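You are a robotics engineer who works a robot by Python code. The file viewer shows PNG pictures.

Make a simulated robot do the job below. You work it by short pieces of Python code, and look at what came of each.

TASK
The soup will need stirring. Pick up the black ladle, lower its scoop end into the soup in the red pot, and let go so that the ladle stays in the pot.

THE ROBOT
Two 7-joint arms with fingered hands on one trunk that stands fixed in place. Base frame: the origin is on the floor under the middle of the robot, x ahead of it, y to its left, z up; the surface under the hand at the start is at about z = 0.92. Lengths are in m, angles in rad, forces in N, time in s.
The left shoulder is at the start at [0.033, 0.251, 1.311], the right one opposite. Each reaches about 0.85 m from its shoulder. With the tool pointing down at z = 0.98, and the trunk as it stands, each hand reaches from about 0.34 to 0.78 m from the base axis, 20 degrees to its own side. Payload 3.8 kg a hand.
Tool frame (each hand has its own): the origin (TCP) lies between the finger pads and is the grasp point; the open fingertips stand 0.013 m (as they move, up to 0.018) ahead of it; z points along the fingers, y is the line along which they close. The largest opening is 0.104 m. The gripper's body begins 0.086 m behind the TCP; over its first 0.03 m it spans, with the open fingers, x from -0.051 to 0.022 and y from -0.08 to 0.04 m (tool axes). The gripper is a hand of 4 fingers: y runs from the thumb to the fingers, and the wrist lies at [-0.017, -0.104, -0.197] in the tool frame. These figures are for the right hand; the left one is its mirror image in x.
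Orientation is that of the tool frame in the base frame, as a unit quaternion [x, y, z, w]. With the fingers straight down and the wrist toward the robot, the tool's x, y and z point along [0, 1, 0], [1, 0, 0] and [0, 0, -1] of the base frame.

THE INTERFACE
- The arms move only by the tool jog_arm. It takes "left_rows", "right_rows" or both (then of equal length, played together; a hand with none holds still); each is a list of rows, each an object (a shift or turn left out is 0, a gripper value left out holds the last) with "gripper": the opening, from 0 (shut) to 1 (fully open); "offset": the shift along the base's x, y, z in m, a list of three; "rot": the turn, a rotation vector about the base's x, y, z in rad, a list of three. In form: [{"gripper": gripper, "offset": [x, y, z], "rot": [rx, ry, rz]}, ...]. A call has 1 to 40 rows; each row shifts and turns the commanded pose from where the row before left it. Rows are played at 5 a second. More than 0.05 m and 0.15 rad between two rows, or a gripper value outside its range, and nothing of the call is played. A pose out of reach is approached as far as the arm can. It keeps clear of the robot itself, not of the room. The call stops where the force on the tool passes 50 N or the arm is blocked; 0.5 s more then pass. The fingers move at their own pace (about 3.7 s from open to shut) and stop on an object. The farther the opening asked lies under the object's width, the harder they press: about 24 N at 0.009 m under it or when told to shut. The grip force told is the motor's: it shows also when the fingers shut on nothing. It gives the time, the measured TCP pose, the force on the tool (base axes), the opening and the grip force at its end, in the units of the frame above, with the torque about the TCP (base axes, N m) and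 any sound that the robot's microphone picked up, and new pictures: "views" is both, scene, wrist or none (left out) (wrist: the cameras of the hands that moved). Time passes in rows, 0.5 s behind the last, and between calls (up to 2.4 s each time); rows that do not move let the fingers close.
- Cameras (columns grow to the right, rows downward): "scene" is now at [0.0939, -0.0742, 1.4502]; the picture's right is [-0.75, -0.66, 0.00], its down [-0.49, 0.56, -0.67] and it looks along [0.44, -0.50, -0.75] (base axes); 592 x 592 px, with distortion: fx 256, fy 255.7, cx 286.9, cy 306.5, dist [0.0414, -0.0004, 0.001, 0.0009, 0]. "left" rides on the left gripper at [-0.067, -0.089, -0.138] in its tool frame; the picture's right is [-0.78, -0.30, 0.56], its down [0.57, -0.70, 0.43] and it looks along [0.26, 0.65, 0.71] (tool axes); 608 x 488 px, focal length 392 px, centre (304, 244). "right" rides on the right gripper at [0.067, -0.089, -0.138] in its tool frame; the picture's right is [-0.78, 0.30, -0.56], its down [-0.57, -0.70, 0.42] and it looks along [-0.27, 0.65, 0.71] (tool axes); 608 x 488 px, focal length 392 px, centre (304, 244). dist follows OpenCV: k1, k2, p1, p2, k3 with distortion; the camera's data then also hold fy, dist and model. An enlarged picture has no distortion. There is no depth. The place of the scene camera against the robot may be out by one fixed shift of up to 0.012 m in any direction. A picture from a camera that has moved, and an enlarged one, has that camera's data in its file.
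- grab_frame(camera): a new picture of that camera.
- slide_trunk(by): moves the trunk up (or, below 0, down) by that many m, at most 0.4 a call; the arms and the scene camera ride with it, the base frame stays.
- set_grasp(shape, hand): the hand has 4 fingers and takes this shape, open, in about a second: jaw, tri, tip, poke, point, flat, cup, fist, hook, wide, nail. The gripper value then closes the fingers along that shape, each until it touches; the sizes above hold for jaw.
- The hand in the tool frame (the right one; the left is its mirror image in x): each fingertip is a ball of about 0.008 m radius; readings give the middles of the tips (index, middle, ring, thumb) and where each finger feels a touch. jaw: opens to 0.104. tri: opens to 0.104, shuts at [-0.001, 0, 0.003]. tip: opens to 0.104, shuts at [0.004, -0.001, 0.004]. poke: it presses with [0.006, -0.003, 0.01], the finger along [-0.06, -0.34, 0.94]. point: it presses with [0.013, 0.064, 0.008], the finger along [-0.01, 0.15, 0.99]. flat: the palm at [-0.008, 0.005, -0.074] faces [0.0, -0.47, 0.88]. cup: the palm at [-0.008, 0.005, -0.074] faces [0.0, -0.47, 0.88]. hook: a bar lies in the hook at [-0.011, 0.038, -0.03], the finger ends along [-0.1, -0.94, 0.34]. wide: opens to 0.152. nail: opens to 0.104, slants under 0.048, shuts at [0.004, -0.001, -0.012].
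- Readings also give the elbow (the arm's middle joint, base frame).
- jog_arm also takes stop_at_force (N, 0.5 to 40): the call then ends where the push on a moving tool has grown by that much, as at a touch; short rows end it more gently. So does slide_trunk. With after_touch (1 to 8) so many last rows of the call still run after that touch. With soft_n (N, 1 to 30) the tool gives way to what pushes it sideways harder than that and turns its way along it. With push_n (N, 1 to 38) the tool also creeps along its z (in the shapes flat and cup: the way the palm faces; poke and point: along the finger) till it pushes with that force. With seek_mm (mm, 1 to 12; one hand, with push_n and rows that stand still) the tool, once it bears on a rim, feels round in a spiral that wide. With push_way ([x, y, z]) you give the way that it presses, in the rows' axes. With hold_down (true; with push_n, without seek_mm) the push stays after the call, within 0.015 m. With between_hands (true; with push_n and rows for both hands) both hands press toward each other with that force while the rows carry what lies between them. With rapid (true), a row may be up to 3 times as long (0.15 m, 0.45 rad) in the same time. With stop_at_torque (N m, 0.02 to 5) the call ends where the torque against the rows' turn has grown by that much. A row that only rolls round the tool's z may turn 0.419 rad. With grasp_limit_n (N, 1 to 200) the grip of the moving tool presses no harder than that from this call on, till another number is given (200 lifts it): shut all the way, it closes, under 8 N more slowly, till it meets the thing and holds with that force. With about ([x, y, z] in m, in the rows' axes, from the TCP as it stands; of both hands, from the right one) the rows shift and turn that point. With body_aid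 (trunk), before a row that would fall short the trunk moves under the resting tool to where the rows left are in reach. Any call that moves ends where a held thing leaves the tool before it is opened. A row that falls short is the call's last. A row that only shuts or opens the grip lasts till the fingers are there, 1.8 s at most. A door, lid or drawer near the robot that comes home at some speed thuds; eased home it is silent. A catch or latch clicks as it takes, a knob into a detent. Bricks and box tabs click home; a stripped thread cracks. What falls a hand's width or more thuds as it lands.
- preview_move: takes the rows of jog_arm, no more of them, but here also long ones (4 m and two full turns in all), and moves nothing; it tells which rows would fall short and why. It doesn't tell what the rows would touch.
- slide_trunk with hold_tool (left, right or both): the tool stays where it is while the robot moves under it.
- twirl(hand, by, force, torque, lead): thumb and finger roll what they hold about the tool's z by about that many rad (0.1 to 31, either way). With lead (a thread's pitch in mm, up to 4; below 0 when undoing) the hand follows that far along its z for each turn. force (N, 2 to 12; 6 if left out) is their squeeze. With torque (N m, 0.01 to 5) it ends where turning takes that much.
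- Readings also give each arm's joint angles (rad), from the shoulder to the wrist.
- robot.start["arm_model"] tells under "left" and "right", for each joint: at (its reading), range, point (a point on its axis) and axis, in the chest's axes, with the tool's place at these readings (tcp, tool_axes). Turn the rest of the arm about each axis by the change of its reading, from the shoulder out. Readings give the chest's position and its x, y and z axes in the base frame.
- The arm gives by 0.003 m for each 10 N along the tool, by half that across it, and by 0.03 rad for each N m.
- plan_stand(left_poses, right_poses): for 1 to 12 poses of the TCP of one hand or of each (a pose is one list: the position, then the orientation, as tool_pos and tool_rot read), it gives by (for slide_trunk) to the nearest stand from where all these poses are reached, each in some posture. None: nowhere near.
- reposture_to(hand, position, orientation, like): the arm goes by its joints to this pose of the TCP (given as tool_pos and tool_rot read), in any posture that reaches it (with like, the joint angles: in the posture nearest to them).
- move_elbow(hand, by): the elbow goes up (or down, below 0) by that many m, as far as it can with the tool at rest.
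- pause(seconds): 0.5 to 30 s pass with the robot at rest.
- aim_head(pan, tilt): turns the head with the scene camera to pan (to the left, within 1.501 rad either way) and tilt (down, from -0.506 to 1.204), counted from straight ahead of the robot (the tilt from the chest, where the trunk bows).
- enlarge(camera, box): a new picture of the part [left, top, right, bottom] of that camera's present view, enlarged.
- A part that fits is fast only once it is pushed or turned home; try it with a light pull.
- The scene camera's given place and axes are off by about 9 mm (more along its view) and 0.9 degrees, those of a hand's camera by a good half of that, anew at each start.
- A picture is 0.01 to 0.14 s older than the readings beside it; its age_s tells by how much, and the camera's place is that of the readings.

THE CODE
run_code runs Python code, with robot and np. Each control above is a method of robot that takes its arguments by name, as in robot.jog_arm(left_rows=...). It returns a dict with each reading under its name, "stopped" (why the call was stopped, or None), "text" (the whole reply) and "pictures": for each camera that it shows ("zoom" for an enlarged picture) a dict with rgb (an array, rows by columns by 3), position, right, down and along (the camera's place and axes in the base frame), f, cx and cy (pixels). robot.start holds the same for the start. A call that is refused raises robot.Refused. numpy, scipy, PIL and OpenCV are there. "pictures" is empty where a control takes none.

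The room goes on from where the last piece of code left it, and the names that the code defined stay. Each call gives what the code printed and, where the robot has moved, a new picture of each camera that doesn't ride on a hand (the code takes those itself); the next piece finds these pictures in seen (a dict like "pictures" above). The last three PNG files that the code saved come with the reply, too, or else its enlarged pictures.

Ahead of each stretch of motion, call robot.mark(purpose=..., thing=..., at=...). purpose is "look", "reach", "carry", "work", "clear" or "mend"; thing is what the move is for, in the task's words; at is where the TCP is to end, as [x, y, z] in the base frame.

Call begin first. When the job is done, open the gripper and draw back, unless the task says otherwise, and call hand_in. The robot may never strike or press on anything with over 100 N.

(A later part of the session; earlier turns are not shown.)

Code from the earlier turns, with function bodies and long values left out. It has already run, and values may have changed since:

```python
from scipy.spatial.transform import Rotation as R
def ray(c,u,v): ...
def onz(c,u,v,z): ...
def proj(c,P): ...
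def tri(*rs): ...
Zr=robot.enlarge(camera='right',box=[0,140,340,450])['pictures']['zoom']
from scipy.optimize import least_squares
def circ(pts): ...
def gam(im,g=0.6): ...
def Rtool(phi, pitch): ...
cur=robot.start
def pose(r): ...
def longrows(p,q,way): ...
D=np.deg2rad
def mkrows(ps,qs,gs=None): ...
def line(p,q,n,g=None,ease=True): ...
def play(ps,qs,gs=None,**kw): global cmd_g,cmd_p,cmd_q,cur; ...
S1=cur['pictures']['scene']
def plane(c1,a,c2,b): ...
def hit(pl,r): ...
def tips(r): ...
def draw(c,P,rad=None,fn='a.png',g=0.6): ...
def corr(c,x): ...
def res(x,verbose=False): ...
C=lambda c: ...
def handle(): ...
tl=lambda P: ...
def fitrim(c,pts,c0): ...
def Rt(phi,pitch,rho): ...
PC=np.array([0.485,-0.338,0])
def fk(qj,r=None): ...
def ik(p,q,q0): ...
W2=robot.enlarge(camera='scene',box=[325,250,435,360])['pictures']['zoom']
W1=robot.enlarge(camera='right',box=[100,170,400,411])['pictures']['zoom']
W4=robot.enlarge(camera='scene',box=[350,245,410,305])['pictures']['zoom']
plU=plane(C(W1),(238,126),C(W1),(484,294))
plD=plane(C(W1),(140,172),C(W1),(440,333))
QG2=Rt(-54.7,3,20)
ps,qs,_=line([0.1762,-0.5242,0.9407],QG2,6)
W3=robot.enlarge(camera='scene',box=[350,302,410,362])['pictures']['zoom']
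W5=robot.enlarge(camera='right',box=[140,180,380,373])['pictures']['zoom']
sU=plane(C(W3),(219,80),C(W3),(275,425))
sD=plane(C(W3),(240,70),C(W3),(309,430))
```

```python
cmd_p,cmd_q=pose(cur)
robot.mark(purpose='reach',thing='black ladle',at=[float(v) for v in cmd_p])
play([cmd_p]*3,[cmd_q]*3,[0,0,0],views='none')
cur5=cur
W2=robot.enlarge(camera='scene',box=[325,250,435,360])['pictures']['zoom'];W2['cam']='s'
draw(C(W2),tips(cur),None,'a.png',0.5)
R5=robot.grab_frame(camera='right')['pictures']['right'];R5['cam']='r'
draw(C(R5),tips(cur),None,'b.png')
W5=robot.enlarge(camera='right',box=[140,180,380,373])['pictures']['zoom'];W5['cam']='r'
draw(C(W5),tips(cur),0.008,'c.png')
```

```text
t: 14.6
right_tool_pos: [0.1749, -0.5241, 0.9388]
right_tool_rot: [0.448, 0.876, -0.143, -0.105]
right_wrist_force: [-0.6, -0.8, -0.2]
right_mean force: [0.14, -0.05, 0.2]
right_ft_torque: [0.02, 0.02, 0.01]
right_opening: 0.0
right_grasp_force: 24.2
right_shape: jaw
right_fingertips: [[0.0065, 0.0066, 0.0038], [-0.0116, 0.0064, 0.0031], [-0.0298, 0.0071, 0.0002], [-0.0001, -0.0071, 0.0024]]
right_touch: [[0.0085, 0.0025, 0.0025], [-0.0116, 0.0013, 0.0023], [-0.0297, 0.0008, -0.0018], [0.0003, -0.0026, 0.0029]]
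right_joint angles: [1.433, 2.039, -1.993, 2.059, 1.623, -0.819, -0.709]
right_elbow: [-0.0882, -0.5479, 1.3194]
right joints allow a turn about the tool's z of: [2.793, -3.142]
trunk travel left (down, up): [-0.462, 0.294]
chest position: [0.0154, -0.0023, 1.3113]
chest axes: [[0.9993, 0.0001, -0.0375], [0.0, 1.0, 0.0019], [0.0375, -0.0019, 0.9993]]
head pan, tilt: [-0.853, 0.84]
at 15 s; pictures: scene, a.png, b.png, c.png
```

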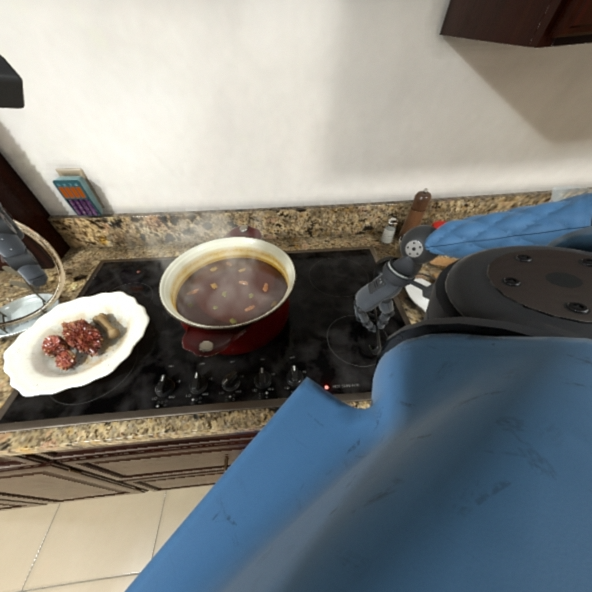

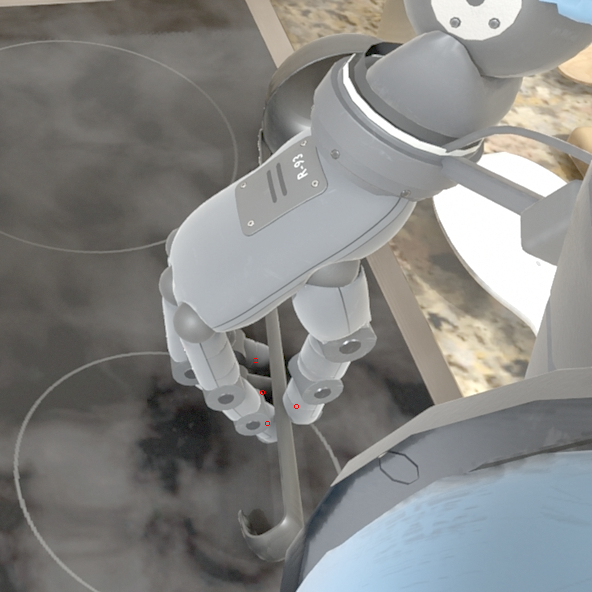

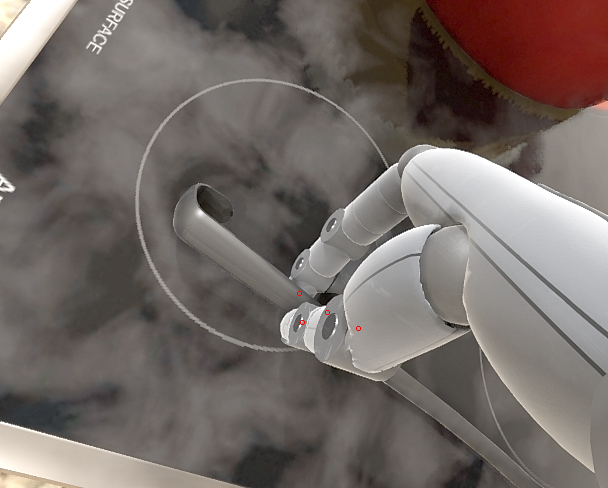

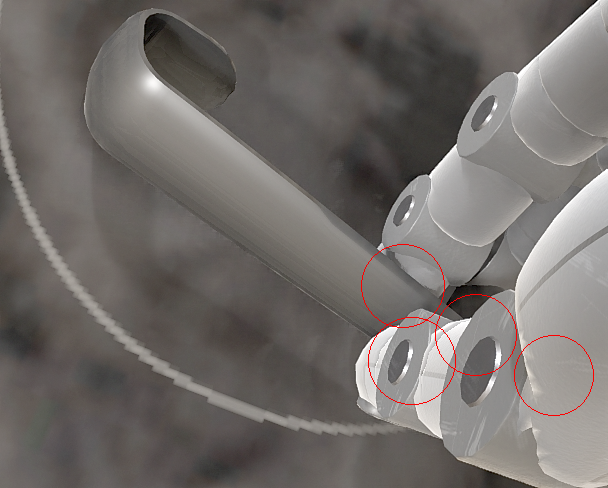

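```python
p5,q5=pose(cur5)
bt=q5.inv().apply(np.array([0.242,-0.708,0.961])-p5);print('bowl in tool',bt)
S=C(S1);nw=np.array([0.69,-0.724,0]);tw=np.array([0.724,0.69,0])
for uv in [(100,247),(330,236),(375,234)]: P=onz(S,*uv,0.915);print('splash base',P,P@nw)
wall=0.93
cb=hit((nw*wall,nw),ray(S,441,34));cf=onz(S,540,46,cb[2]);print('cab',cb,cb@tw,cf,cf@tw,cf@nw)
print('cab front on side plane',hit((cb,tw),ray(S,540,46)))
soupR=[(69,240),(90,175),(150,122),(230,104),(310,120),(370,165),(405,230),(405,300),(370,370),(310,413)]
print('soup circle',circ([onz(C(Zr),*p,0.997) for p in soupR]))
for uv in [(436,167),(497,200),(497,260),(456,276)]:
    P=onz(C(Zr),*uv,1.048)-PC;print('far pot handle',np.hypot(*P[:2]).round(3),np.rad2deg(np.arctan2(P[1],P[0])).round())
PHI,TH=155,68
QF=Rt(PHI,TH,90);er=-np.array([np.cos(D(PHI)),np.sin(D(PHI)),0])
# handle line touches the rim's inner edge (r 0.149, z 1.052); bowl centre z 0.969
TF=PC+er*0.147+[0,0,1.052];hx=QF.apply([1,0,0.08]);
TF=TF+hx*(0.969-(TF+QF.apply(bt))[2])/hx[2];BF=TF+QF.apply(bt);print('TF',TF,'BF',BF,np.linalg.norm((BF-PC)[:2]))
rv=(QF*q5.inv()).as_rotvec();print(np.rad2deg(np.linalg.norm(rv)))
from scipy.interpolate import CubicSpline
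B0=p5+q5.apply(bt)
BA=BF-0.025*er;BA[2]=1.135
kn=[0,0.2,0.5,0.8,1]
Bs=CubicSpline(kn,[B0,B0+[0.015,0.025,0.06],[0.345,-0.57,1.12],[0.465,-0.43,1.145],BA],bc_type='natural')
As=CubicSpline(kn,[0,0.08,0.42,0.82,1],bc_type='natural')
qj=np.array(cur['right_joint angles'])
def carry(u):
    Q=R.from_rotvec(rv*float(As(u)))*q5;return Bs(u)-Q.apply(bt),Q
for u in np.linspace(0,1,11):
    T,Q=carry(u);B=Bs(u);w=T+Q.apply([-0.017,-0.104,-0.197]);c=T+Q.apply([0.067,-0.089,-0.138]);qj,e=ik(T,Q,qj)
    print(round(u,1),'T',T.round(3),'B r,z',np.linalg.norm((B-PC)[:2]).round(3),B[2].round(3),'wrist n,t,z',np.round([w@nw,w@tw,w[2]],2),'cam',np.round([c@nw,c@tw,c[2]],2),'g',Q.inv().apply([0,0,-1]).round(2),qj.round(1))
way=[carry(u) for u in np.linspace(0.05,1,20)]+[(TF,QF)]
print(robot.preview_move(right_rows=longrows(p5,q5,way))['text'])
```

```text
bowl in tool [-0.1874 -0.0595 -0.013 ]
splash base [ 1.0717 -0.2265  0.915 ] 0.9034321215564134
splash base [ 0.5065 -0.8057  0.915 ] 0.9327787045683212
splash base [ 0.3876 -0.9219  0.915 ] 0.9348736837854809
cab [ 0.3772 -0.9254  1.4042] -0.36545468775010964 [ 0.1657 -0.7231  1.4042] -0.378942259188469 0.6378803371236702
cab front on side plane [ 0.1628 -0.7005  1.406 ]
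soup circle (array([ 0.4871, -0.3366,  0.1379]), np.float64(0.0012847392316845674))
far pot handle 0.165 -33.0
far pot handle 0.221 -47.0
far pot handle 0.204 -64.0
far pot handle 0.158 -71.0
TF [ 0.6458 -0.4065  1.1204] BF [ 0.5267 -0.3652  0.969 ] 0.04979278214590473
120.04849314600503
0.0 T [ 0.175 -0.524  0.939] B r,z 0.443 0.961 wrist n,t,z [ 0.52 -0.27  1.16] cam [ 0.44 -0.26  1.1 ] g [-0.06  0.34  0.94] [ 1.4  2.  -2.   2.   1.6 -0.8 -0.7]
0.1 T [ 0.187 -0.512  0.976] B r,z 0.433 0.99 wrist n,t,z [ 0.53 -0.26  1.19] cam [ 0.44 -0.25  1.14] g [-0.1   0.32  0.94] [ 1.5  2.  -1.9  2.1  1.7 -0.9 -0.6]
0.2 T [ 0.211 -0.491  1.023] B r,z 0.414 1.021 wrist n,t,z [ 0.54 -0.24  1.24] cam [ 0.45 -0.22  1.19] g [-0.17  0.29  0.94] [ 1.5  2.  -1.8  2.1  1.8 -1.1 -0.5]
0.3 T [ 0.255 -0.461  1.085] B r,z 0.378 1.057 wrist n,t,z [ 0.57 -0.21  1.29] cam [ 0.47 -0.17  1.25] g [-0.29  0.24  0.93] [ 1.5  1.9 -1.6  2.1  1.9 -1.2 -0.3]
0.4 T [ 0.318 -0.429  1.154] B r,z 0.329 1.092 wrist n,t,z [ 0.6  -0.17  1.34] cam [ 0.51 -0.12  1.32] g [-0.46  0.19  0.87] [ 1.6  1.8 -1.5  2.   2.1 -1.2 -0. ]
0.5 T [ 0.391 -0.406  1.219] B r,z 0.271 1.12 wrist n,t,z [ 0.64 -0.14  1.37] cam [ 0.56 -0.07  1.38] g [-0.63  0.16  0.76] [ 1.7  1.6 -1.4  1.8  2.2 -1.2  0.2]
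0.6 T [ 0.467 -0.396  1.266] B r,z 0.208 1.137 wrist n,t,z [ 0.67 -0.11  1.39] cam [ 0.61 -0.03  1.42] g [-0.78  0.16  0.6 ] [ 1.7  1.5 -1.4  1.6  2.3 -1.1  0.4]
0.7 T [ 0.532 -0.395  1.293] B r,z 0.147 1.145 wrist n,t,z [ 0.7  -0.09  1.38] cam [ 0.66 -0.    1.43] g [-0.89  0.2   0.42] [ 1.7  1.4 -1.4  1.4  2.4 -1.   0.6]
0.8 T [ 0.58  -0.398  1.302] B r,z 0.094 1.145 wrist n,t,z [ 0.71 -0.07  1.36] cam [0.7  0.01 1.42] g [-0.93  0.26  0.25] [ 1.6  1.3 -1.4  1.4  2.4 -0.8  0.7]
0.9 T [ 0.608 -0.398  1.297] B r,z 0.053 1.141 wrist n,t,z [ 0.71 -0.05  1.34] cam [0.71 0.02 1.4 ] g [-0.94  0.32  0.11] [ 1.6  1.3 -1.5  1.4  2.5 -0.6  0.8]
1.0 T [ 0.623 -0.396  1.286] B r,z 0.025 1.135 wrist n,t,z [ 0.69 -0.04  1.31] cam [0.71 0.03 1.38] g [-0.93  0.37  0.  ] [ 1.5  1.3 -1.5  1.5  2.5 -0.4  0.9]
every row is in reach
right fingertips at the last pose, as now bent (base frame): [[0.657, -0.407, 1.124], [0.65, -0.405, 1.108], [0.642, -0.405, 1.09], [0.642, -0.402, 1.123]]
at 15 s; pictures: scene
```

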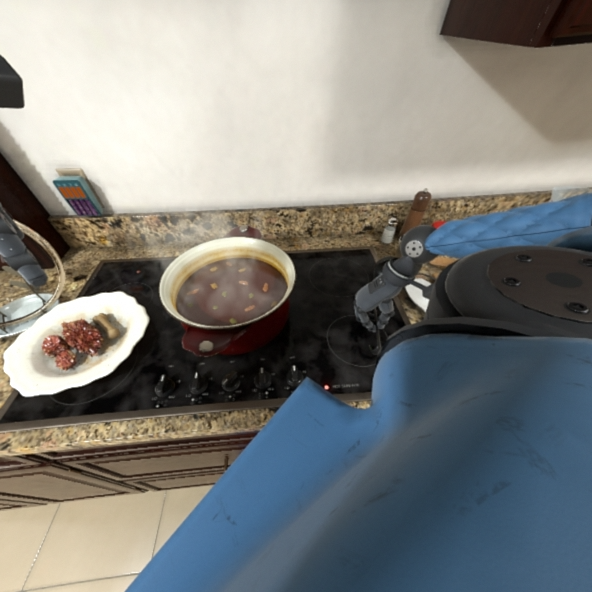

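```python
cmd_p,cmd_q=p5,q5
robot.mark(purpose='carry',thing='black ladle',at=[float(v) for v in TF])
us=0.2*(1-np.cos(np.pi*np.arange(1,8)/7))/2
way=[carry(u) for u in us]
play([w[0] for w in way],[w[1] for w in way],views='none')
def bowlpts(r,b=None):
    p,q=pose(r);b=bt if b is None else b
    a=np.linspace(0,2*np.pi,13)[:-1]
    return p+q.apply(np.vstack([b+0.042*np.stack([0*a,np.cos(a),np.sin(a)],1),b+[-0.04,0,0]]))
W2=robot.enlarge(camera='scene',box=[300,200,440,340])['pictures']['zoom'];W2['cam']='s'
draw(C(W2),np.vstack([tips(cur),bowlpts(cur)]),None,'a.png',0.6)
R6=robot.grab_frame(camera='right')['pictures']['right'];R6['cam']='r'
draw(C(R6),tips(cur),None,'b.png')
```

```text
t: 16.5
right_tool_pos: [0.2115, -0.4917, 1.0223]
right_tool_rot: [0.487, 0.856, -0.087, -0.147]
right_wrist_force: [0.4, 0.7, -1.0]
right_ft_torque: [0.19, 0.04, 0.04]
right_opening: 0.0
right_grasp_force: 23.8
right_shape: jaw
right_fingertips: [[0.0069, 0.0064, 0.0038], [-0.0106, 0.0072, 0.0038], [-0.03, 0.0086, -0.0001], [-0.0005, -0.0071, 0.0024]]
right_touch: [[0.0068, 0.0014, 0.0037], [-0.0107, 0.0022, 0.0035], [-0.0302, 0.0019, 0.0], [-0.0004, -0.0021, 0.0022]]
right_joint angles: [1.478, 2.047, -1.747, 2.121, 1.796, -1.058, -0.529]
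right_elbow: [-0.0861, -0.5483, 1.3228]
right joints allow a turn about the tool's z of: [2.094, -2.967]
trunk travel left (down, up): [-0.462, 0.294]
chest position: [0.0166, -0.0034, 1.3122]
chest axes: [[0.9993, 0.0, -0.0374], [0.0, 1.0, 0.002], [0.0374, -0.002, 0.9993]]
head pan, tilt: [-0.853, 0.84]
at 16 s; pictures: scene, a.png, b.png
```

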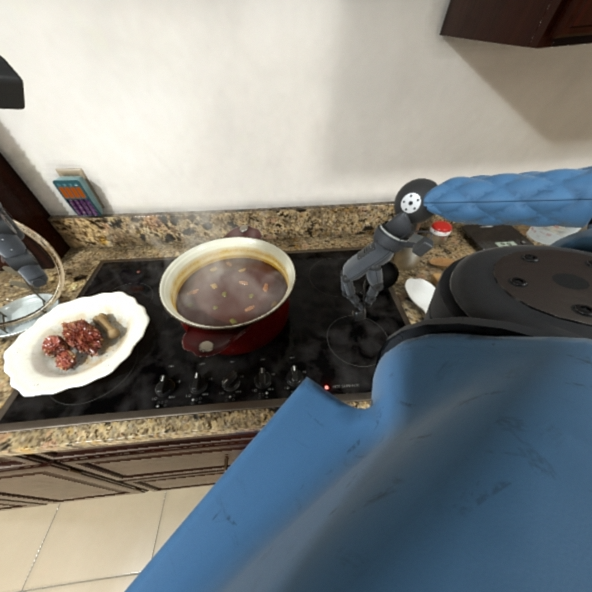

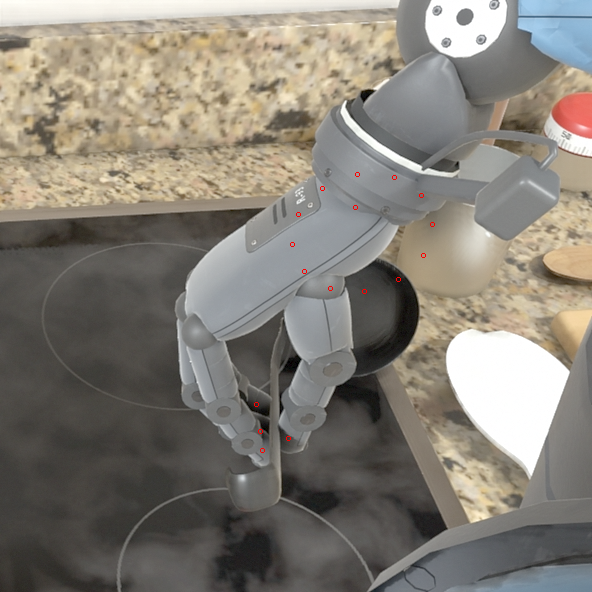

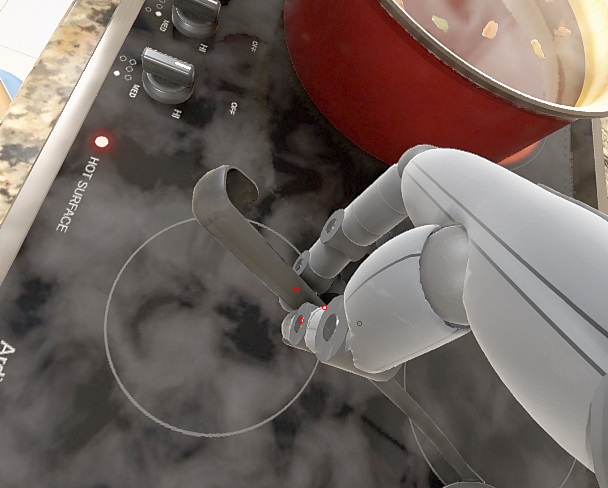

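```python
cur6=cur
p3,q3=pose(cur)
W5=robot.enlarge(camera='right',box=[160,150,400,343])['pictures']['zoom'];W5['cam']='r'
draw(C(W5),tips(cur),0.008,'a.png')
W6=robot.enlarge(camera='right',box=[340,327,540,488])['pictures']['zoom'];W6['cam']='r'
draw(C(W6),tips(cur),0.008,'b.png')
W4=robot.enlarge(camera='scene',box=[335,245,415,325])['pictures']['zoom'];W4['cam']='s'
draw(C(W4),tips(cur),None,'c.png',0.5)
pl=(p3,q3.apply([0,1,0]))
for uv in [(228,200),(322,301),(396,380),(445,432),(197,220),(287,306),(379,383),(425,434)]: print(uv,tl(hit(pl,ray(C(R6),*uv))))
p3,q3=pose(cur5);pl=(p3,q3.apply([0,1,0]))
for uv in [(205,213),(310,294),(401,368),(540,487),(180,238),(288,311),(388,381),(520,487)]: print('before',uv,tl(hit(pl,ray(C(R5),*uv))))
p3,q3=pose(cur)
```

```text
(228, 200) [ 0.0596 -0.     -0.0276]
(322, 301) [-0.0012 -0.     -0.0092]
(396, 380) [-0.0688  0.      0.011 ]
(445, 432) [-0.1288  0.      0.0287]
(197, 220) [ 0.064   0.     -0.0057]
(287, 306) [ 0.0059 -0.      0.0103]
(379, 383) [-0.0679 -0.      0.0232]
(425, 434) [-0.129  -0.      0.0445]
before (205, 213) [ 0.0654 -0.     -0.0141]
before (310, 294) [ 0.0071 -0.     -0.0098]
before (401, 368) [-0.0587  0.     -0.0024]
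before (540, 487) [-0.2099 -0.      0.0195]
before (180, 238) [ 0.0672 -0.      0.0119]
before (288, 311) [ 0.0049 -0.      0.0123]
before (388, 381) [-0.0665 -0.      0.0148]
before (520, 487) [-0.2108  0.      0.0338]
at 16 s; pictures: a.png, b.png, c.png
```

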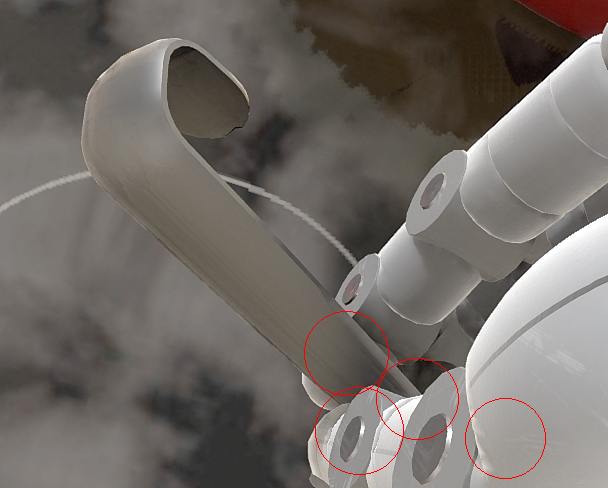

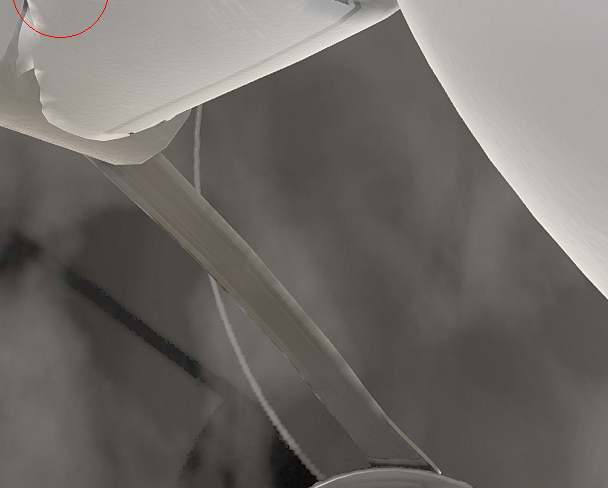

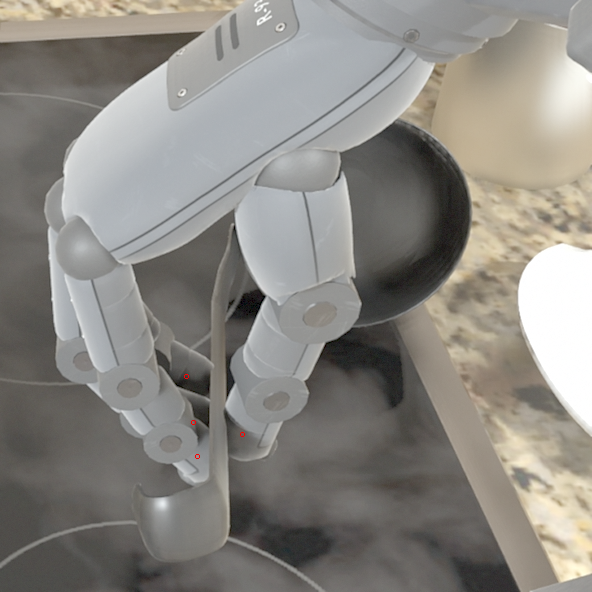

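```python
def fitrim2(obs,c0,n0,Rr=0.042):
    a=np.linspace(0,2*np.pi,720)
    def circle(x):
        n=R.from_rotvec(x[3:6]).apply(n0);e1=np.cross(n,[0.1,0.2,1]);e1/=np.linalg.norm(e1);e2=np.cross(n,e1)
        return x[:3]+Rr*(np.outer(np.cos(a),e1)+np.outer(np.sin(a),e2)),n
    def r(x):
        P,n=circle(x);out=[]
        for c,pts in obs:
            for uv in pts:
                o,d=ray(c,*uv);h=hit((x[:3],n),(o,d));out.append((np.linalg.norm(h-x[:3])-Rr)*abs(d@n)**.5/0.0005)
        return np.r_[out,x[3:6]/0.3,(np.linalg.norm(x[:3]-pose(cur)[0])-0.196)/0.003]
    f=least_squares(r,np.r_[c0,0,0,0]);return f.x[:3],circle(f.x)[1],f.cost
b,n,cst=fitrim2([(C(W4),[(400,120),(440,145),(465,185),(471,220),(462,260),(435,295),(400,316),(360,326)]),(C(W6),[(315,487),(345,473),(400,468),(450,476),(472,487)])],[0.26,-0.675,0.97],q3.apply([0.97,0,-0.25]))
print(b,n,cst,tl(b),q3.inv().apply(n))
nk=hit((b,n),ray(C(W6),403,468));print('neck',nk,tl(nk))
```

```text
[ 0.2432 -0.6751  0.9639] [-0.4327  0.7907  0.437 ] 4.8666591949176325 [-0.1828 -0.0508  0.0454] [ 0.9616 -0.0745 -0.2703]
neck [ 0.2746 -0.6506  0.9506] [-0.179  -0.0091  0.0472]
at 16 s; pictures: none, as the robot has not moved
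```

```python
from scipy.spatial.transform import RotationSpline
from scipy.interpolate import PchipInterpolator
p6,q6=pose(cur6);bt=tl(b);B0=b.copy()
LT=R.from_rotvec([0,D(14.5),0])  # ladle frame in the tool
print(LT.apply([1,0,0]))
QC=Rt(PHI,80,90)*LT.inv()
rv=(QC*q6.inv()).as_rotvec();print(np.rad2deg(np.linalg.norm(rv)))
def tilt_to(Q,gL):
    a=(Q*LT).apply(np.array(gL)/np.linalg.norm(gL));c=np.cross(a,[0,0,-1]);return R.from_rotvec(c/np.linalg.norm(c)*np.arccos(-a[2]))*Q
Q1=tilt_to(R.from_rotvec(rv*0.3)*q6,[-0.92,0.15,0.36])
Q2=tilt_to(R.from_rotvec(rv*0.68)*q6,[-0.98,0.12,0.08])
kn=[0,0.38,0.66,0.84,1]
Qs=RotationSpline([0,0.38,0.66,1],R.concatenate([q6,Q1,Q2,QC]))
BA=PC+0.035*er+[0,0,1.125]
Bs=PchipInterpolator([0,0.2,0.38,0.52,0.66,0.84,1],[B0,B0+[0.002,0.004,0.002],B0+[0.012,0.022,0.014],[0.29,-0.605,1.055],[0.35,-0.535,1.115],[0.45,-0.425,1.137],BA])
def carry(u):
    Q=Qs(u);return Bs(u)-Q.apply(bt),Q
qj=np.array(cur['right_joint angles'])
for u in np.linspace(0,1,14):
    T,Q=carry(u);B=Bs(u);w=T+Q.apply([-0.017,-0.104,-0.197]);c=T+Q.apply([0.067,-0.089,-0.138]);qj,e=ik(T,Q,qj)
    print(round(u,2),'T',T.round(3),'B r,z',np.linalg.norm((B-PC)[:2]).round(3),B[2].round(3),'wrist n,t,z',np.round([w@nw,w@tw,w[2]],2),'cam',np.round([c@nw,c@tw,c[2]],2),'g',(Q*LT).inv().apply([0,0,-1]).round(2),qj.round(1))
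way=[carry(u) for u in np.linspace(0.04,1,25)]
print(robot.preview_move(right_rows=longrows(p6,q6,way))['text'])
```

```text
[ 0.9681  0.     -0.2504]
94.82143484956846
0.0 T [ 0.211 -0.492  1.022] B r,z 0.415 0.964 wrist n,t,z [ 0.54 -0.24  1.24] cam [ 0.45 -0.22  1.19] g [-0.4   0.29  0.87] [ 1.5  2.  -1.8  2.1  1.8 -1.1 -0.5]
0.08 T [ 0.228 -0.5    1.051] B r,z 0.414 0.964 wrist n,t,z [ 0.59 -0.25  1.25] cam [ 0.49 -0.22  1.22] g [-0.54  0.26  0.8 ] [ 1.5  2.  -1.7  1.9  2.  -1.2 -0.6]
0.15 T [ 0.245 -0.514  1.079] B r,z 0.412 0.965 wrist n,t,z [ 0.63 -0.27  1.26] cam [ 0.54 -0.23  1.25] g [-0.67  0.22  0.71] [ 1.6  1.9 -1.7  1.7  2.2 -1.3 -0.6]
0.23 T [ 0.264 -0.531  1.103] B r,z 0.409 0.967 wrist n,t,z [ 0.68 -0.28  1.26] cam [ 0.58 -0.24  1.27] g [-0.78  0.2   0.59] [ 1.6  1.8 -1.7  1.5  2.3 -1.5 -0.6]
0.31 T [ 0.283 -0.547  1.124] B r,z 0.401 0.971 wrist n,t,z [ 0.71 -0.3   1.26] cam [ 0.62 -0.25  1.28] g [-0.87  0.17  0.47] [ 1.6  1.7 -1.7  1.3  2.5 -1.6 -0.6]
0.38 T [ 0.304 -0.562  1.144] B r,z 0.389 0.979 wrist n,t,z [ 0.74 -0.32  1.26] cam [ 0.66 -0.26  1.29] g [-0.92  0.15  0.35] [ 1.6  1.6 -1.7  1.1  2.6 -1.6 -0.5]
0.46 T [ 0.332 -0.563  1.192] B r,z 0.361 1.018 wrist n,t,z [ 0.75 -0.32  1.29] cam [ 0.68 -0.25  1.33] g [-0.96  0.13  0.25] [ 1.6  1.6 -1.7  1.   2.7 -1.7 -0.4]
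0.54 T [ 0.365 -0.555  1.242] B r,z 0.321 1.064 wrist n,t,z [ 0.74 -0.31  1.32] cam [ 0.69 -0.24  1.37] g [-0.98  0.12  0.17] [ 1.7  1.6 -1.6  1.1  2.7 -1.6 -0.1]
0.62 T [ 0.402 -0.538  1.281] B r,z 0.271 1.101 wrist n,t,z [ 0.73 -0.28  1.35] cam [ 0.69 -0.21  1.4 ] g [-0.99  0.12  0.11] [ 1.7  1.6 -1.6  1.2  2.7 -1.4  0.1]
0.69 T [ 0.442 -0.511  1.301] B r,z 0.214 1.121 wrist n,t,z [ 0.72 -0.24  1.36] cam [ 0.69 -0.17  1.42] g [-0.99  0.12  0.07] [ 1.7  1.6 -1.5  1.3  2.7 -1.2  0.2]
0.77 T [ 0.487 -0.474  1.312] B r,z 0.148 1.133 wrist n,t,z [ 0.71 -0.19  1.37] cam [ 0.68 -0.11  1.43] g [-0.99  0.13  0.04] [ 1.7  1.6 -1.5  1.4  2.6 -1.   0.4]
0.85 T [ 0.529 -0.438  1.316] B r,z 0.09 1.137 wrist n,t,z [ 0.69 -0.14  1.37] cam [ 0.68 -0.05  1.43] g [-0.99  0.15  0.02] [ 1.7  1.5 -1.6  1.5  2.5 -0.8  0.5]
0.92 T [ 0.564 -0.409  1.312] B r,z 0.047 1.134 wrist n,t,z [ 0.68 -0.09  1.36] cam [ 0.67 -0.01  1.43] g [-0.99  0.16  0.01] [ 1.8  1.4 -1.6  1.6  2.4 -0.6  0.7]
1.0 T [ 0.592 -0.386  1.302] B r,z 0.035 1.125 wrist n,t,z [ 0.67 -0.05  1.35] cam [0.67 0.03 1.42] g [-0.98  0.17 -0.  ] [ 1.8  1.4 -1.7  1.6  2.2 -0.5  0.9]
every row is in reach
right fingertips at the last pose, as now bent (base frame): [[0.601, -0.384, 1.307], [0.597, -0.387, 1.289], [0.592, -0.394, 1.272], [0.587, -0.381, 1.302]]
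at 16 s; pictures: scene
```

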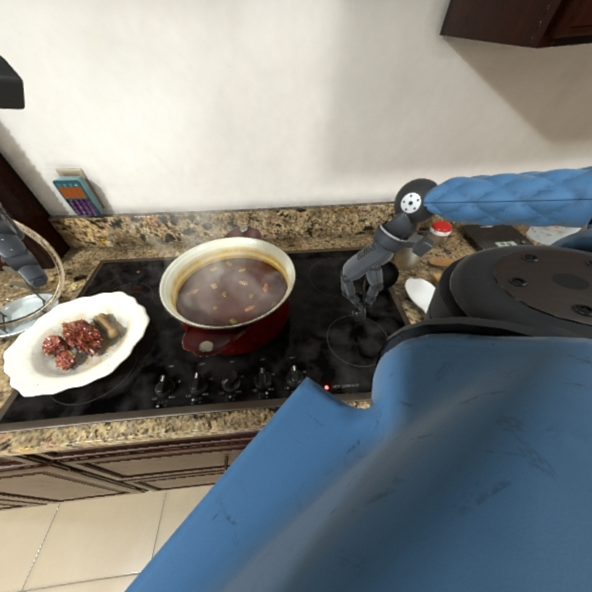

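```python
Q1=tilt_to(R.from_rotvec(rv*0.38)*q6,[-0.92,0.15,0.36])
Q2=tilt_to(R.from_rotvec(rv*0.76)*q6,[-0.98,0.12,0.08])
Qs=RotationSpline([0,0.38,0.66,1],R.concatenate([q6,Q1,Q2,QC]))
Bs=PchipInterpolator([0,0.2,0.38,0.55,0.72,0.86,1],[B0,B0+[0.008,0.014,0.002],B0+[0.03,0.052,0.014],[0.318,-0.548,1.025],[0.358,-0.497,1.118],[0.44,-0.42,1.137],BA])
def cabd(P):
    return np.linalg.norm([max(0.59-P@nw,0),max(P@tw+0.36,0),max(1.40-P[2],0)])
qj=np.array(cur['right_joint angles'])
for u in np.linspace(0,1,14):
    T,Q=carry(u);B=Bs(u);w=T+Q.apply([-0.017,-0.104,-0.197]);c=T+Q.apply([0.067,-0.089,-0.138]);qj,e=ik(T,Q,qj);el=fk(qj)[2][3]
    print(round(u,2),'T',T.round(3),'B r,z',np.linalg.norm((B-PC)[:2]).round(3),B[2].round(3),'cab',np.round([cabd(w),cabd(c),min(cabd(el+(w-el)*a) for a in np.linspace(0,1,11))],3),el.round(2),'g',(Q*LT).inv().apply([0,0,-1]).round(2),qj.round(1))
way=[carry(u) for u in np.linspace(0.04,1,25)]
print(robot.preview_move(right_rows=longrows(p6,q6,way))['text'])
```

```text
0.0 T [ 0.211 -0.492  1.022] B r,z 0.415 0.964 cab [0.21  0.288 0.185] [-0.08 -0.55  1.32] g [-0.4   0.29  0.87] [ 1.5  2.  -1.8  2.1  1.8 -1.1 -0.5]
0.08 T [ 0.232 -0.498  1.051] B r,z 0.412 0.964 cab [0.185 0.248 0.158] [-0.07 -0.56  1.32] g [-0.54  0.25  0.81] [ 1.5  2.  -1.7  1.9  2.  -1.2 -0.5]
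0.15 T [ 0.256 -0.508  1.079] B r,z 0.404 0.965 cab [0.17  0.215 0.137] [-0.04 -0.57  1.31] g [-0.67  0.22  0.71] [ 1.6  1.9 -1.7  1.8  2.2 -1.3 -0.5]
0.23 T [ 0.279 -0.52   1.103] B r,z 0.394 0.967 cab [0.161 0.191 0.125] [-0.01 -0.57  1.31] g [-0.78  0.19  0.59] [ 1.6  1.8 -1.7  1.6  2.3 -1.4 -0.5]
0.31 T [ 0.305 -0.53   1.125] B r,z 0.377 0.971 cab [0.157 0.18  0.12 ] [ 0.01 -0.58  1.31] g [-0.87  0.17  0.47] [ 1.6  1.7 -1.7  1.4  2.5 -1.5 -0.5]
0.38 T [ 0.331 -0.536  1.144] B r,z 0.354 0.978 cab [0.157 0.173 0.12 ] [ 0.03 -0.58  1.31] g [-0.92  0.15  0.35] [ 1.6  1.7 -1.7  1.3  2.6 -1.5 -0.4]
0.46 T [ 0.36  -0.53   1.168] B r,z 0.316 0.995 cab [0.156 0.174 0.119] [ 0.03 -0.58  1.31] g [-0.96  0.13  0.25] [ 1.6  1.7 -1.7  1.3  2.7 -1.4 -0.3]
0.54 T [ 0.388 -0.518  1.198] B r,z 0.274 1.021 cab [0.151 0.178 0.114] [ 0.02 -0.58  1.31] g [-0.98  0.12  0.17] [ 1.6  1.7 -1.7  1.3  2.8 -1.3 -0.1]
0.62 T [ 0.407 -0.515  1.241] B r,z 0.244 1.062 cab [0.13  0.175 0.101] [ 0.01 -0.58  1.31] g [-0.99  0.12  0.11] [ 1.7  1.7 -1.6  1.4  2.7 -1.1  0. ]
0.69 T [ 0.425 -0.508  1.289] B r,z 0.217 1.109 cab [0.116 0.183 0.084] [ 0.01 -0.57  1.31] g [-0.99  0.12  0.07] [ 1.7  1.7 -1.5  1.5  2.7 -1.1  0.3]
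0.77 T [ 0.457 -0.485  1.307] B r,z 0.17 1.128 cab [0.145 0.222 0.093] [ 0.02 -0.58  1.31] g [-0.99  0.13  0.04] [ 1.7  1.7 -1.5  1.6  2.6 -0.9  0.4]
0.85 T [ 0.507 -0.447  1.315] B r,z 0.104 1.137 cab [0.204 0.284 0.114] [ 0.06 -0.57  1.32] g [-0.99  0.15  0.02] [ 1.7  1.6 -1.5  1.6  2.4 -0.7  0.6]
0.92 T [ 0.551 -0.415  1.313] B r,z 0.051 1.135 cab [0.258 0.338 0.129] [ 0.09 -0.57  1.32] g [-0.99  0.16  0.01] [ 1.7  1.5 -1.5  1.6  2.3 -0.6  0.8]
1.0 T [ 0.592 -0.386  1.302] B r,z 0.035 1.125 cab [0.309 0.388 0.14 ] [ 0.13 -0.56  1.32] g [-0.98  0.17 -0.  ] [ 1.7  1.4 -1.6  1.6  2.2 -0.5  0.9]
every row is in reach
right fingertips at the last pose, as now bent (base frame): [[0.601, -0.384, 1.306], [0.597, -0.387, 1.289], [0.592, -0.394, 1.272], [0.587, -0.382, 1.302]]
at 16 s; pictures: scene
```

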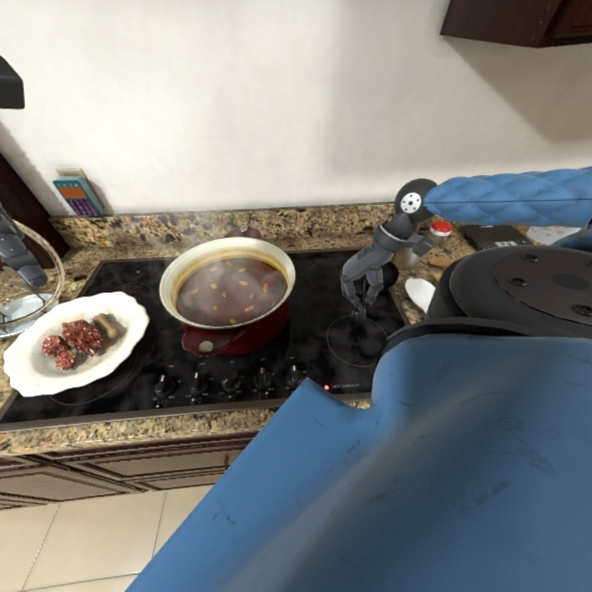

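```python
cmd_p,cmd_q=p6,q6
robot.mark(purpose='carry',thing='black ladle',at=[0.645,-0.41,1.125])
def easeu(n,k=3):
    v=np.minimum(np.minimum(np.arange(1,n+1),np.arange(n,0,-1)),k).astype(float);return np.cumsum(v)/v.sum()
way=[carry(u) for u in 0.52*easeu(15)]
play([w[0] for w in way],[w[1] for w in way],views='none')
def bowlpts(r):
    p,q=pose(r)
    a=np.linspace(0,2*np.pi,13)[:-1]
    return p+q.apply(bt+LT.apply(np.vstack([0.042*np.stack([0*a,np.cos(a),np.sin(a)],1),[-0.04,0,0]])))
W2=robot.enlarge(camera='scene',box=[270,160,410,300])['pictures']['zoom'];W2['cam']='s'
draw(C(W2),np.vstack([tips(cur),bowlpts(cur)]),None,'a.png',0.6)
R7=robot.grab_frame(camera='right')['pictures']['right'];R7['cam']='r'
draw(C(R7),np.vstack([tips(cur),bowlpts(cur)]),None,'b.png')
```

```text
t: 19.9
right_tool_pos: [0.3817, -0.5213, 1.1909]
right_tool_rot: [0.612, 0.584, 0.333, -0.416]
right_wrist_force: [0.3, 0.8, -0.8]
right_ft_torque: [0.04, -0.06, 0.0]
right_opening: 0.0
right_grasp_force: 23.8
right_shape: jaw
right_fingertips: [[0.0069, 0.0064, 0.0038], [-0.0106, 0.0072, 0.0038], [-0.0294, 0.0069, -0.0009], [-0.0005, -0.0081, 0.0022]]
right_touch: [[0.007, 0.0013, 0.0034], [-0.0113, 0.0012, 0.0024], [-0.0305, 0.0008, -0.0012], [-0.0009, -0.0022, 0.0026]]
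right_joint angles: [1.602, 1.698, -1.679, 1.346, 2.747, -1.274, -0.171]
right_elbow: [0.0227, -0.5741, 1.3082]
right joints allow a turn about the tool's z of: [1.745, -0.175]
trunk travel left (down, up): [-0.462, 0.294]
chest position: [0.017, -0.0028, 1.3117]
chest axes: [[0.9993, 0.0001, -0.0375], [0.0, 1.0, 0.0023], [0.0375, -0.0023, 0.9993]]
head pan, tilt: [-0.853, 0.84]
at 20 s; pictures: scene, a.png, b.png
```

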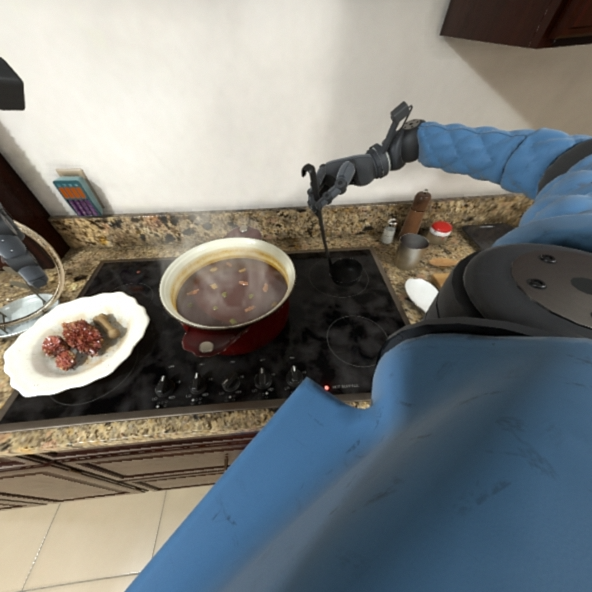

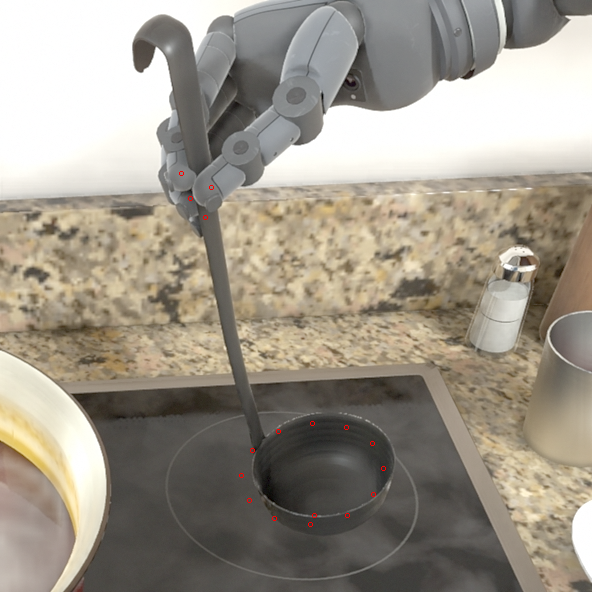

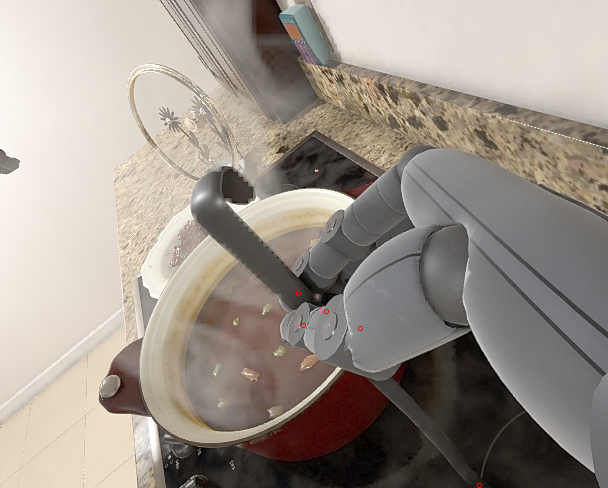

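```python
p3,q3=pose(cur)
b,n,cst=fitrim2([(C(W2),[(253,470),(265,440),(295,420),(335,412),(372,423),(395,455),(385,488),(355,510),(318,517),(280,509),(260,492)]),(C(R7),[(479,483),(486,452),(503,426),(524,412)])],p3+q3.apply(bt),q3.apply([0.97,0,-0.25]))
print(b,n,cst,tl(b),q3.inv().apply(n),bt)
way=[carry(u) for u in 0.52+0.48*easeu(15)]
play([w[0] for w in way],[w[1] for w in way],views='none')
cur8=cur
bt=tl(b)
W2=robot.enlarge(camera='scene',box=[130,90,350,310])['pictures']['zoom'];W2['cam']='s'
draw(C(W2),np.vstack([tips(cur),bowlpts(cur)]),None,'a.png',0.8)
R8=robot.grab_frame(camera='right')['pictures']['right'];R8['cam']='r'
aa=np.linspace(0,2*np.pi,25)[:-1];rimP=PC+np.stack([0.155*np.cos(aa),0.155*np.sin(aa),1.052+0*aa],1)
draw(C(R8),np.vstack([tips(cur),bowlpts(cur),rimP]),None,'b.png')
W4=robot.enlarge(camera='scene',box=[190,180,270,260])['pictures']['zoom'];W4['cam']='s'
draw(C(W4),np.vstack([tips(cur),bowlpts(cur),rimP]),None,'c.png',0.7)
```

```text
[ 0.3071 -0.5572  1.0283] [0.2291 0.916  0.3345] 3090.5551058781434 [-0.1682 -0.0555  0.0438] [0.7221 0.2134 0.6607] [-0.1828 -0.0508  0.0454]
t: 23.4
right_tool_pos: [0.5931, -0.3869, 1.3037]
right_tool_rot: [0.695, 0.377, 0.476, -0.384]
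right_wrist_force: [0.6, 0.0, -2.0]
right_ft_torque: [-0.04, -0.1, 0.03]
right_opening: 0.0
right_grasp_force: 23.6
right_shape: jaw
right_fingertips: [[0.0069, 0.0064, 0.0038], [-0.0113, 0.0077, 0.0028], [-0.0294, 0.0069, -0.0009], [-0.0005, -0.0081, 0.0022]]
right_touch: [[0.0069, 0.001, 0.0042], [-0.011, 0.0012, 0.003], [-0.0299, 0.001, -0.0018], [0.0001, -0.0018, 0.0016]]
right_joint angles: [1.691, 1.375, -1.527, 1.618, 2.124, -0.504, 1.0]
right_elbow: [0.1221, -0.5628, 1.3189]
right joints allow a turn about the tool's z of: [1.745, -0.175]
trunk travel left (down, up): [-0.462, 0.294]
chest position: [0.0172, -0.0024, 1.3114]
chest axes: [[0.9993, 0.0001, -0.0386], [0.0, 1.0, 0.0019], [0.0386, -0.0019, 0.9993]]
head pan, tilt: [-0.853, 0.84]
at 23 s; pictures: scene, a.png, b.png, c.png
```

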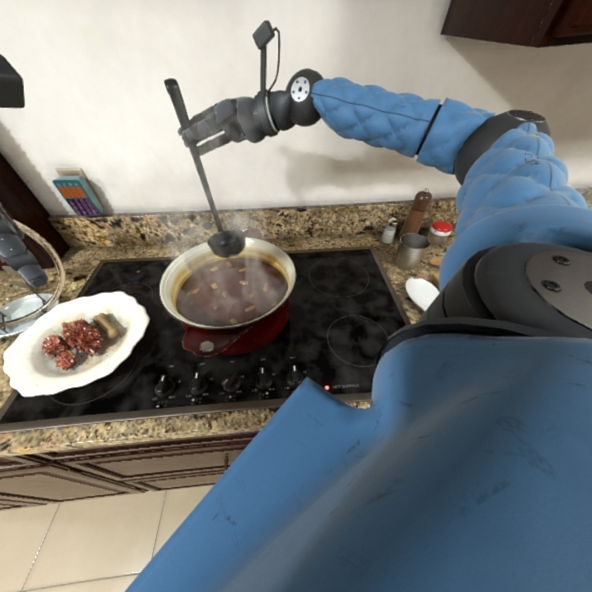

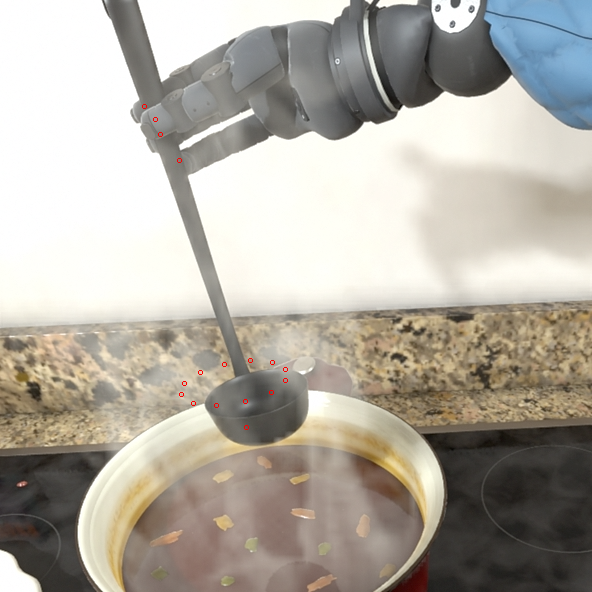

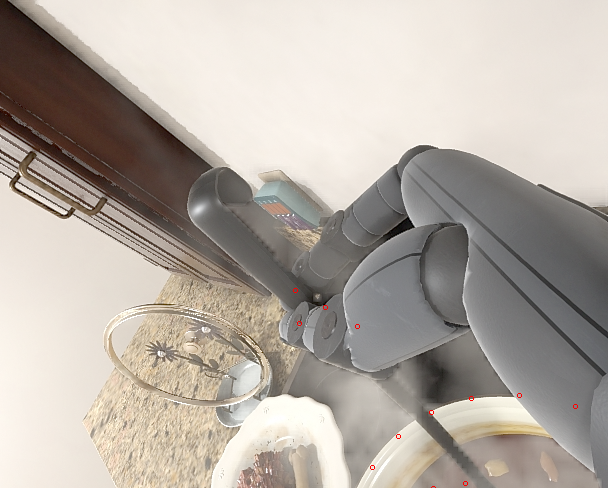

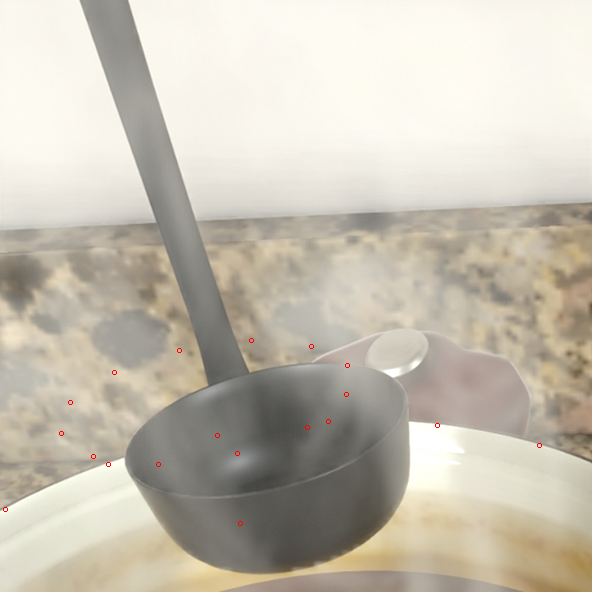

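```python
p3,q3=pose(cur);bt=np.array([-0.1828,-0.0508,0.0454])
b,n,cst=fitrim2([(C(W4),[(126,462),(150,425),(200,390),(260,369),(330,363),(385,373),(408,400),(390,437),(340,467),(270,489),(200,497),(145,487)])],p3+q3.apply(bt),q3.apply([0.97,0,-0.25]))
print(b,n,cst,tl(b),q3.inv().apply(n))
W6=robot.enlarge(camera='right',box=[340,327,540,488])['pictures']['zoom'];W6['cam']='r'
draw(C(W6),tips(cur),0.008,'b.png',1)
sH=plane(C(W2),(122,5),C(W4),(228,380))
for uv in [(213,215),(285,283),(395,393),(440,435),(480,482)]: P=hit(sH,ray(C(R8),*uv));print(tl(P))
print('neck',tl(hit((b,n),ray(C(W4),228,380))))
aa=np.linspace(0,2*np.pi,25)[:-1];e1=np.cross(n,[0,1,0]);e1/=np.linalg.norm(e1);e2=np.cross(n,e1)
prof=[(0.042,0),(0.038,0.02),(0.03,0.032),(0.015,0.037)]
draw(C(W4),np.vstack([b-n*d+r*(np.outer(np.cos(aa),e1)+np.outer(np.sin(aa),e2)) for r,d in prof]),None,'a.png',0.7)
```

```text
[ 0.5065 -0.3635  1.1309] [ 0.1806 -0.0131  0.9852] 4.981029095690613 [-0.1834 -0.0567  0.0321] [ 0.9831 -0.0061 -0.192 ]
[ 0.0596  0.0024 -0.0128]
[ 0.0163  0.001  -0.0044]
[-0.0721 -0.0048  0.0132]
[-0.1181 -0.0063  0.0222]
[-0.1671 -0.013   0.0322]
neck [-0.1825 -0.0152  0.0354]
at 23 s; pictures: b.png, a.png
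```

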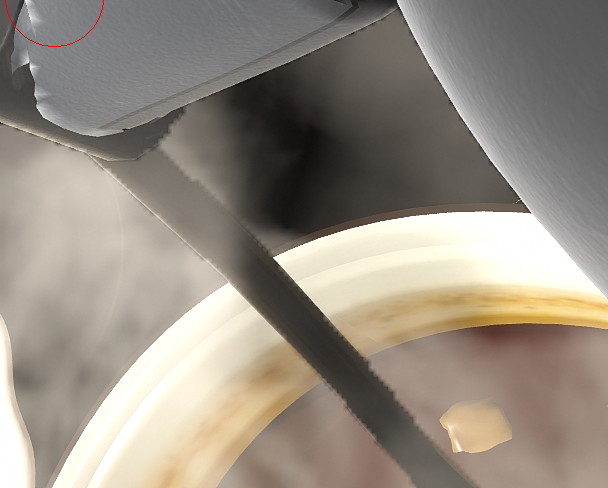

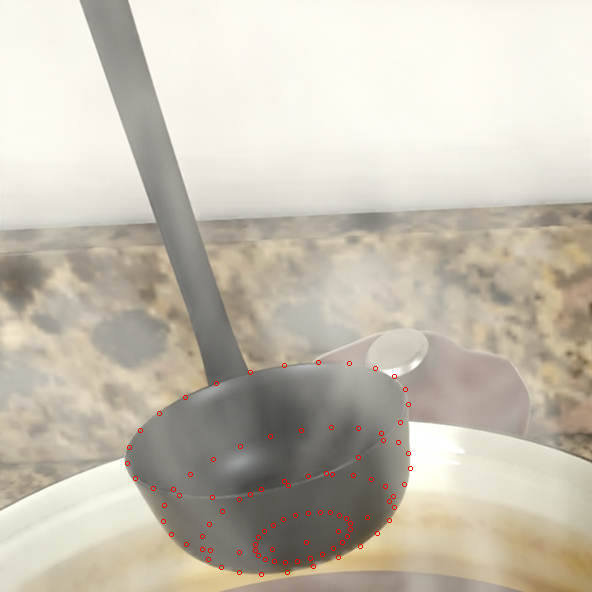

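```python
bt=tl(b);LT=R.from_rotvec([0,D(11),0])
QF=Rt(PHI,68,90)*LT.inv();hx=(QF*LT).apply([1,0,0])
TF=PC+er*0.143+[0,0,1.052]-QF.apply([-0.072,-0.0015,0.0132])
def Tat(zb): return TF+hx*(zb-(TF+QF.apply(bt))[2])/hx[2]
print(Tat(0.968),Tat(0.968)+QF.apply(bt))
cmd_p,cmd_q=pose(cur)
robot.mark(purpose='carry',thing='black ladle',at=[float(v) for v in Tat(0.968)])
play(*line(Tat(0.995),QF,13),views='none')
if not cur['stopped']:
    cmd_p,cmd_q=pose(cur)
    play(*line(Tat(0.96),QF,12,ease=False),views='none',stop_at_force=2.0)
cur9=cur
p3,q3=pose(cur);print('bowl',p3+q3.apply(bt))
W2=robot.enlarge(camera='scene',box=[150,150,330,330])['pictures']['zoom'];W2['cam']='s'
draw(C(W2),np.vstack([tips(cur),bowlpts(cur)]),None,'a.png',1)
R9=robot.grab_frame(camera='right')['pictures']['right'];R9['cam']='r'
draw(C(R9),np.vstack([tips(cur)]),None,'b.png',0.8)
```

```text
[ 0.6411 -0.4099  1.1194] [ 0.5287 -0.3614  0.968 ]
t: 26.5
right_tool_pos: [0.6516, -0.4137, 1.1443]
right_tool_rot: [0.705, 0.307, 0.444, -0.46]
right_wrist_force: [-0.1, 0.3, -1.3]
right_ft_torque: [0.01, -0.07, 0.03]
right_opening: 0.0
right_grasp_force: 24.1
right_shape: jaw
right_fingertips: [[0.0069, 0.0064, 0.0038], [-0.0106, 0.0068, 0.0038], [-0.0294, 0.0069, -0.0009], [-0.0005, -0.0081, 0.0022]]
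right_touch: [[0.0072, 0.0011, 0.0037], [-0.0115, 0.0015, 0.0036], [-0.0299, 0.0021, -0.001], [-0.0006, -0.0018, 0.0022]]
right_joint angles: [1.143, 1.11, -1.189, 1.154, 2.457, -0.597, 0.579]
right_elbow: [0.1883, -0.5278, 1.2484]
right joints allow a turn about the tool's z of: [1.047, -1.047]
trunk travel left (down, up): [-0.462, 0.294]
chest position: [0.0175, -0.0024, 1.3118]
chest axes: [[0.9993, 0.0001, -0.0387], [0.0, 1.0, 0.0019], [0.0387, -0.0019, 0.9992]]
head pan, tilt: [-0.853, 0.84]
t: 29.7
right_tool_pos: [0.6379, -0.4087, 1.1116]
right_tool_rot: [0.704, 0.301, 0.45, -0.46]
right_wrist_force: [-0.9, 0.1, -0.1]
right_ft_torque: [0.01, 0.03, 0.0]
right_opening: 0.0
right_grasp_force: 24.1
right_shape: jaw
right_fingertips: [[0.0069, 0.0077, 0.0037], [-0.0105, 0.0067, 0.0035], [-0.0294, 0.0069, -0.0009], [0.0004, -0.0072, 0.0021]]
right_touch: [[0.007, 0.0013, 0.0033], [-0.0107, 0.0013, 0.0033], [-0.0297, 0.0004, -0.0018], [0.0006, -0.0013, 0.0013]]
right_joint angles: [1.023, 1.122, -1.133, 1.201, 2.515, -0.536, 0.499]
right_elbow: [0.1766, -0.5288, 1.2285]
right joints allow a turn about the tool's z of: [1.222, -1.047]
trunk travel left (down, up): [-0.462, 0.294]
chest position: [0.0173, -0.0023, 1.3118]
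chest axes: [[0.9993, 0.0001, -0.0385], [0.0, 1.0, 0.0018], [0.0385, -0.0018, 0.9993]]
head pan, tilt: [-0.853, 0.84]
stopped in row 12 (right hand): the force on the tool changed by as much as was asked; the commanded pose now lies on the row's line, as far along as the tool got
bowl [ 0.5259 -0.3586  0.9605]
at 30 s; pictures: scene, a.png, b.png
```

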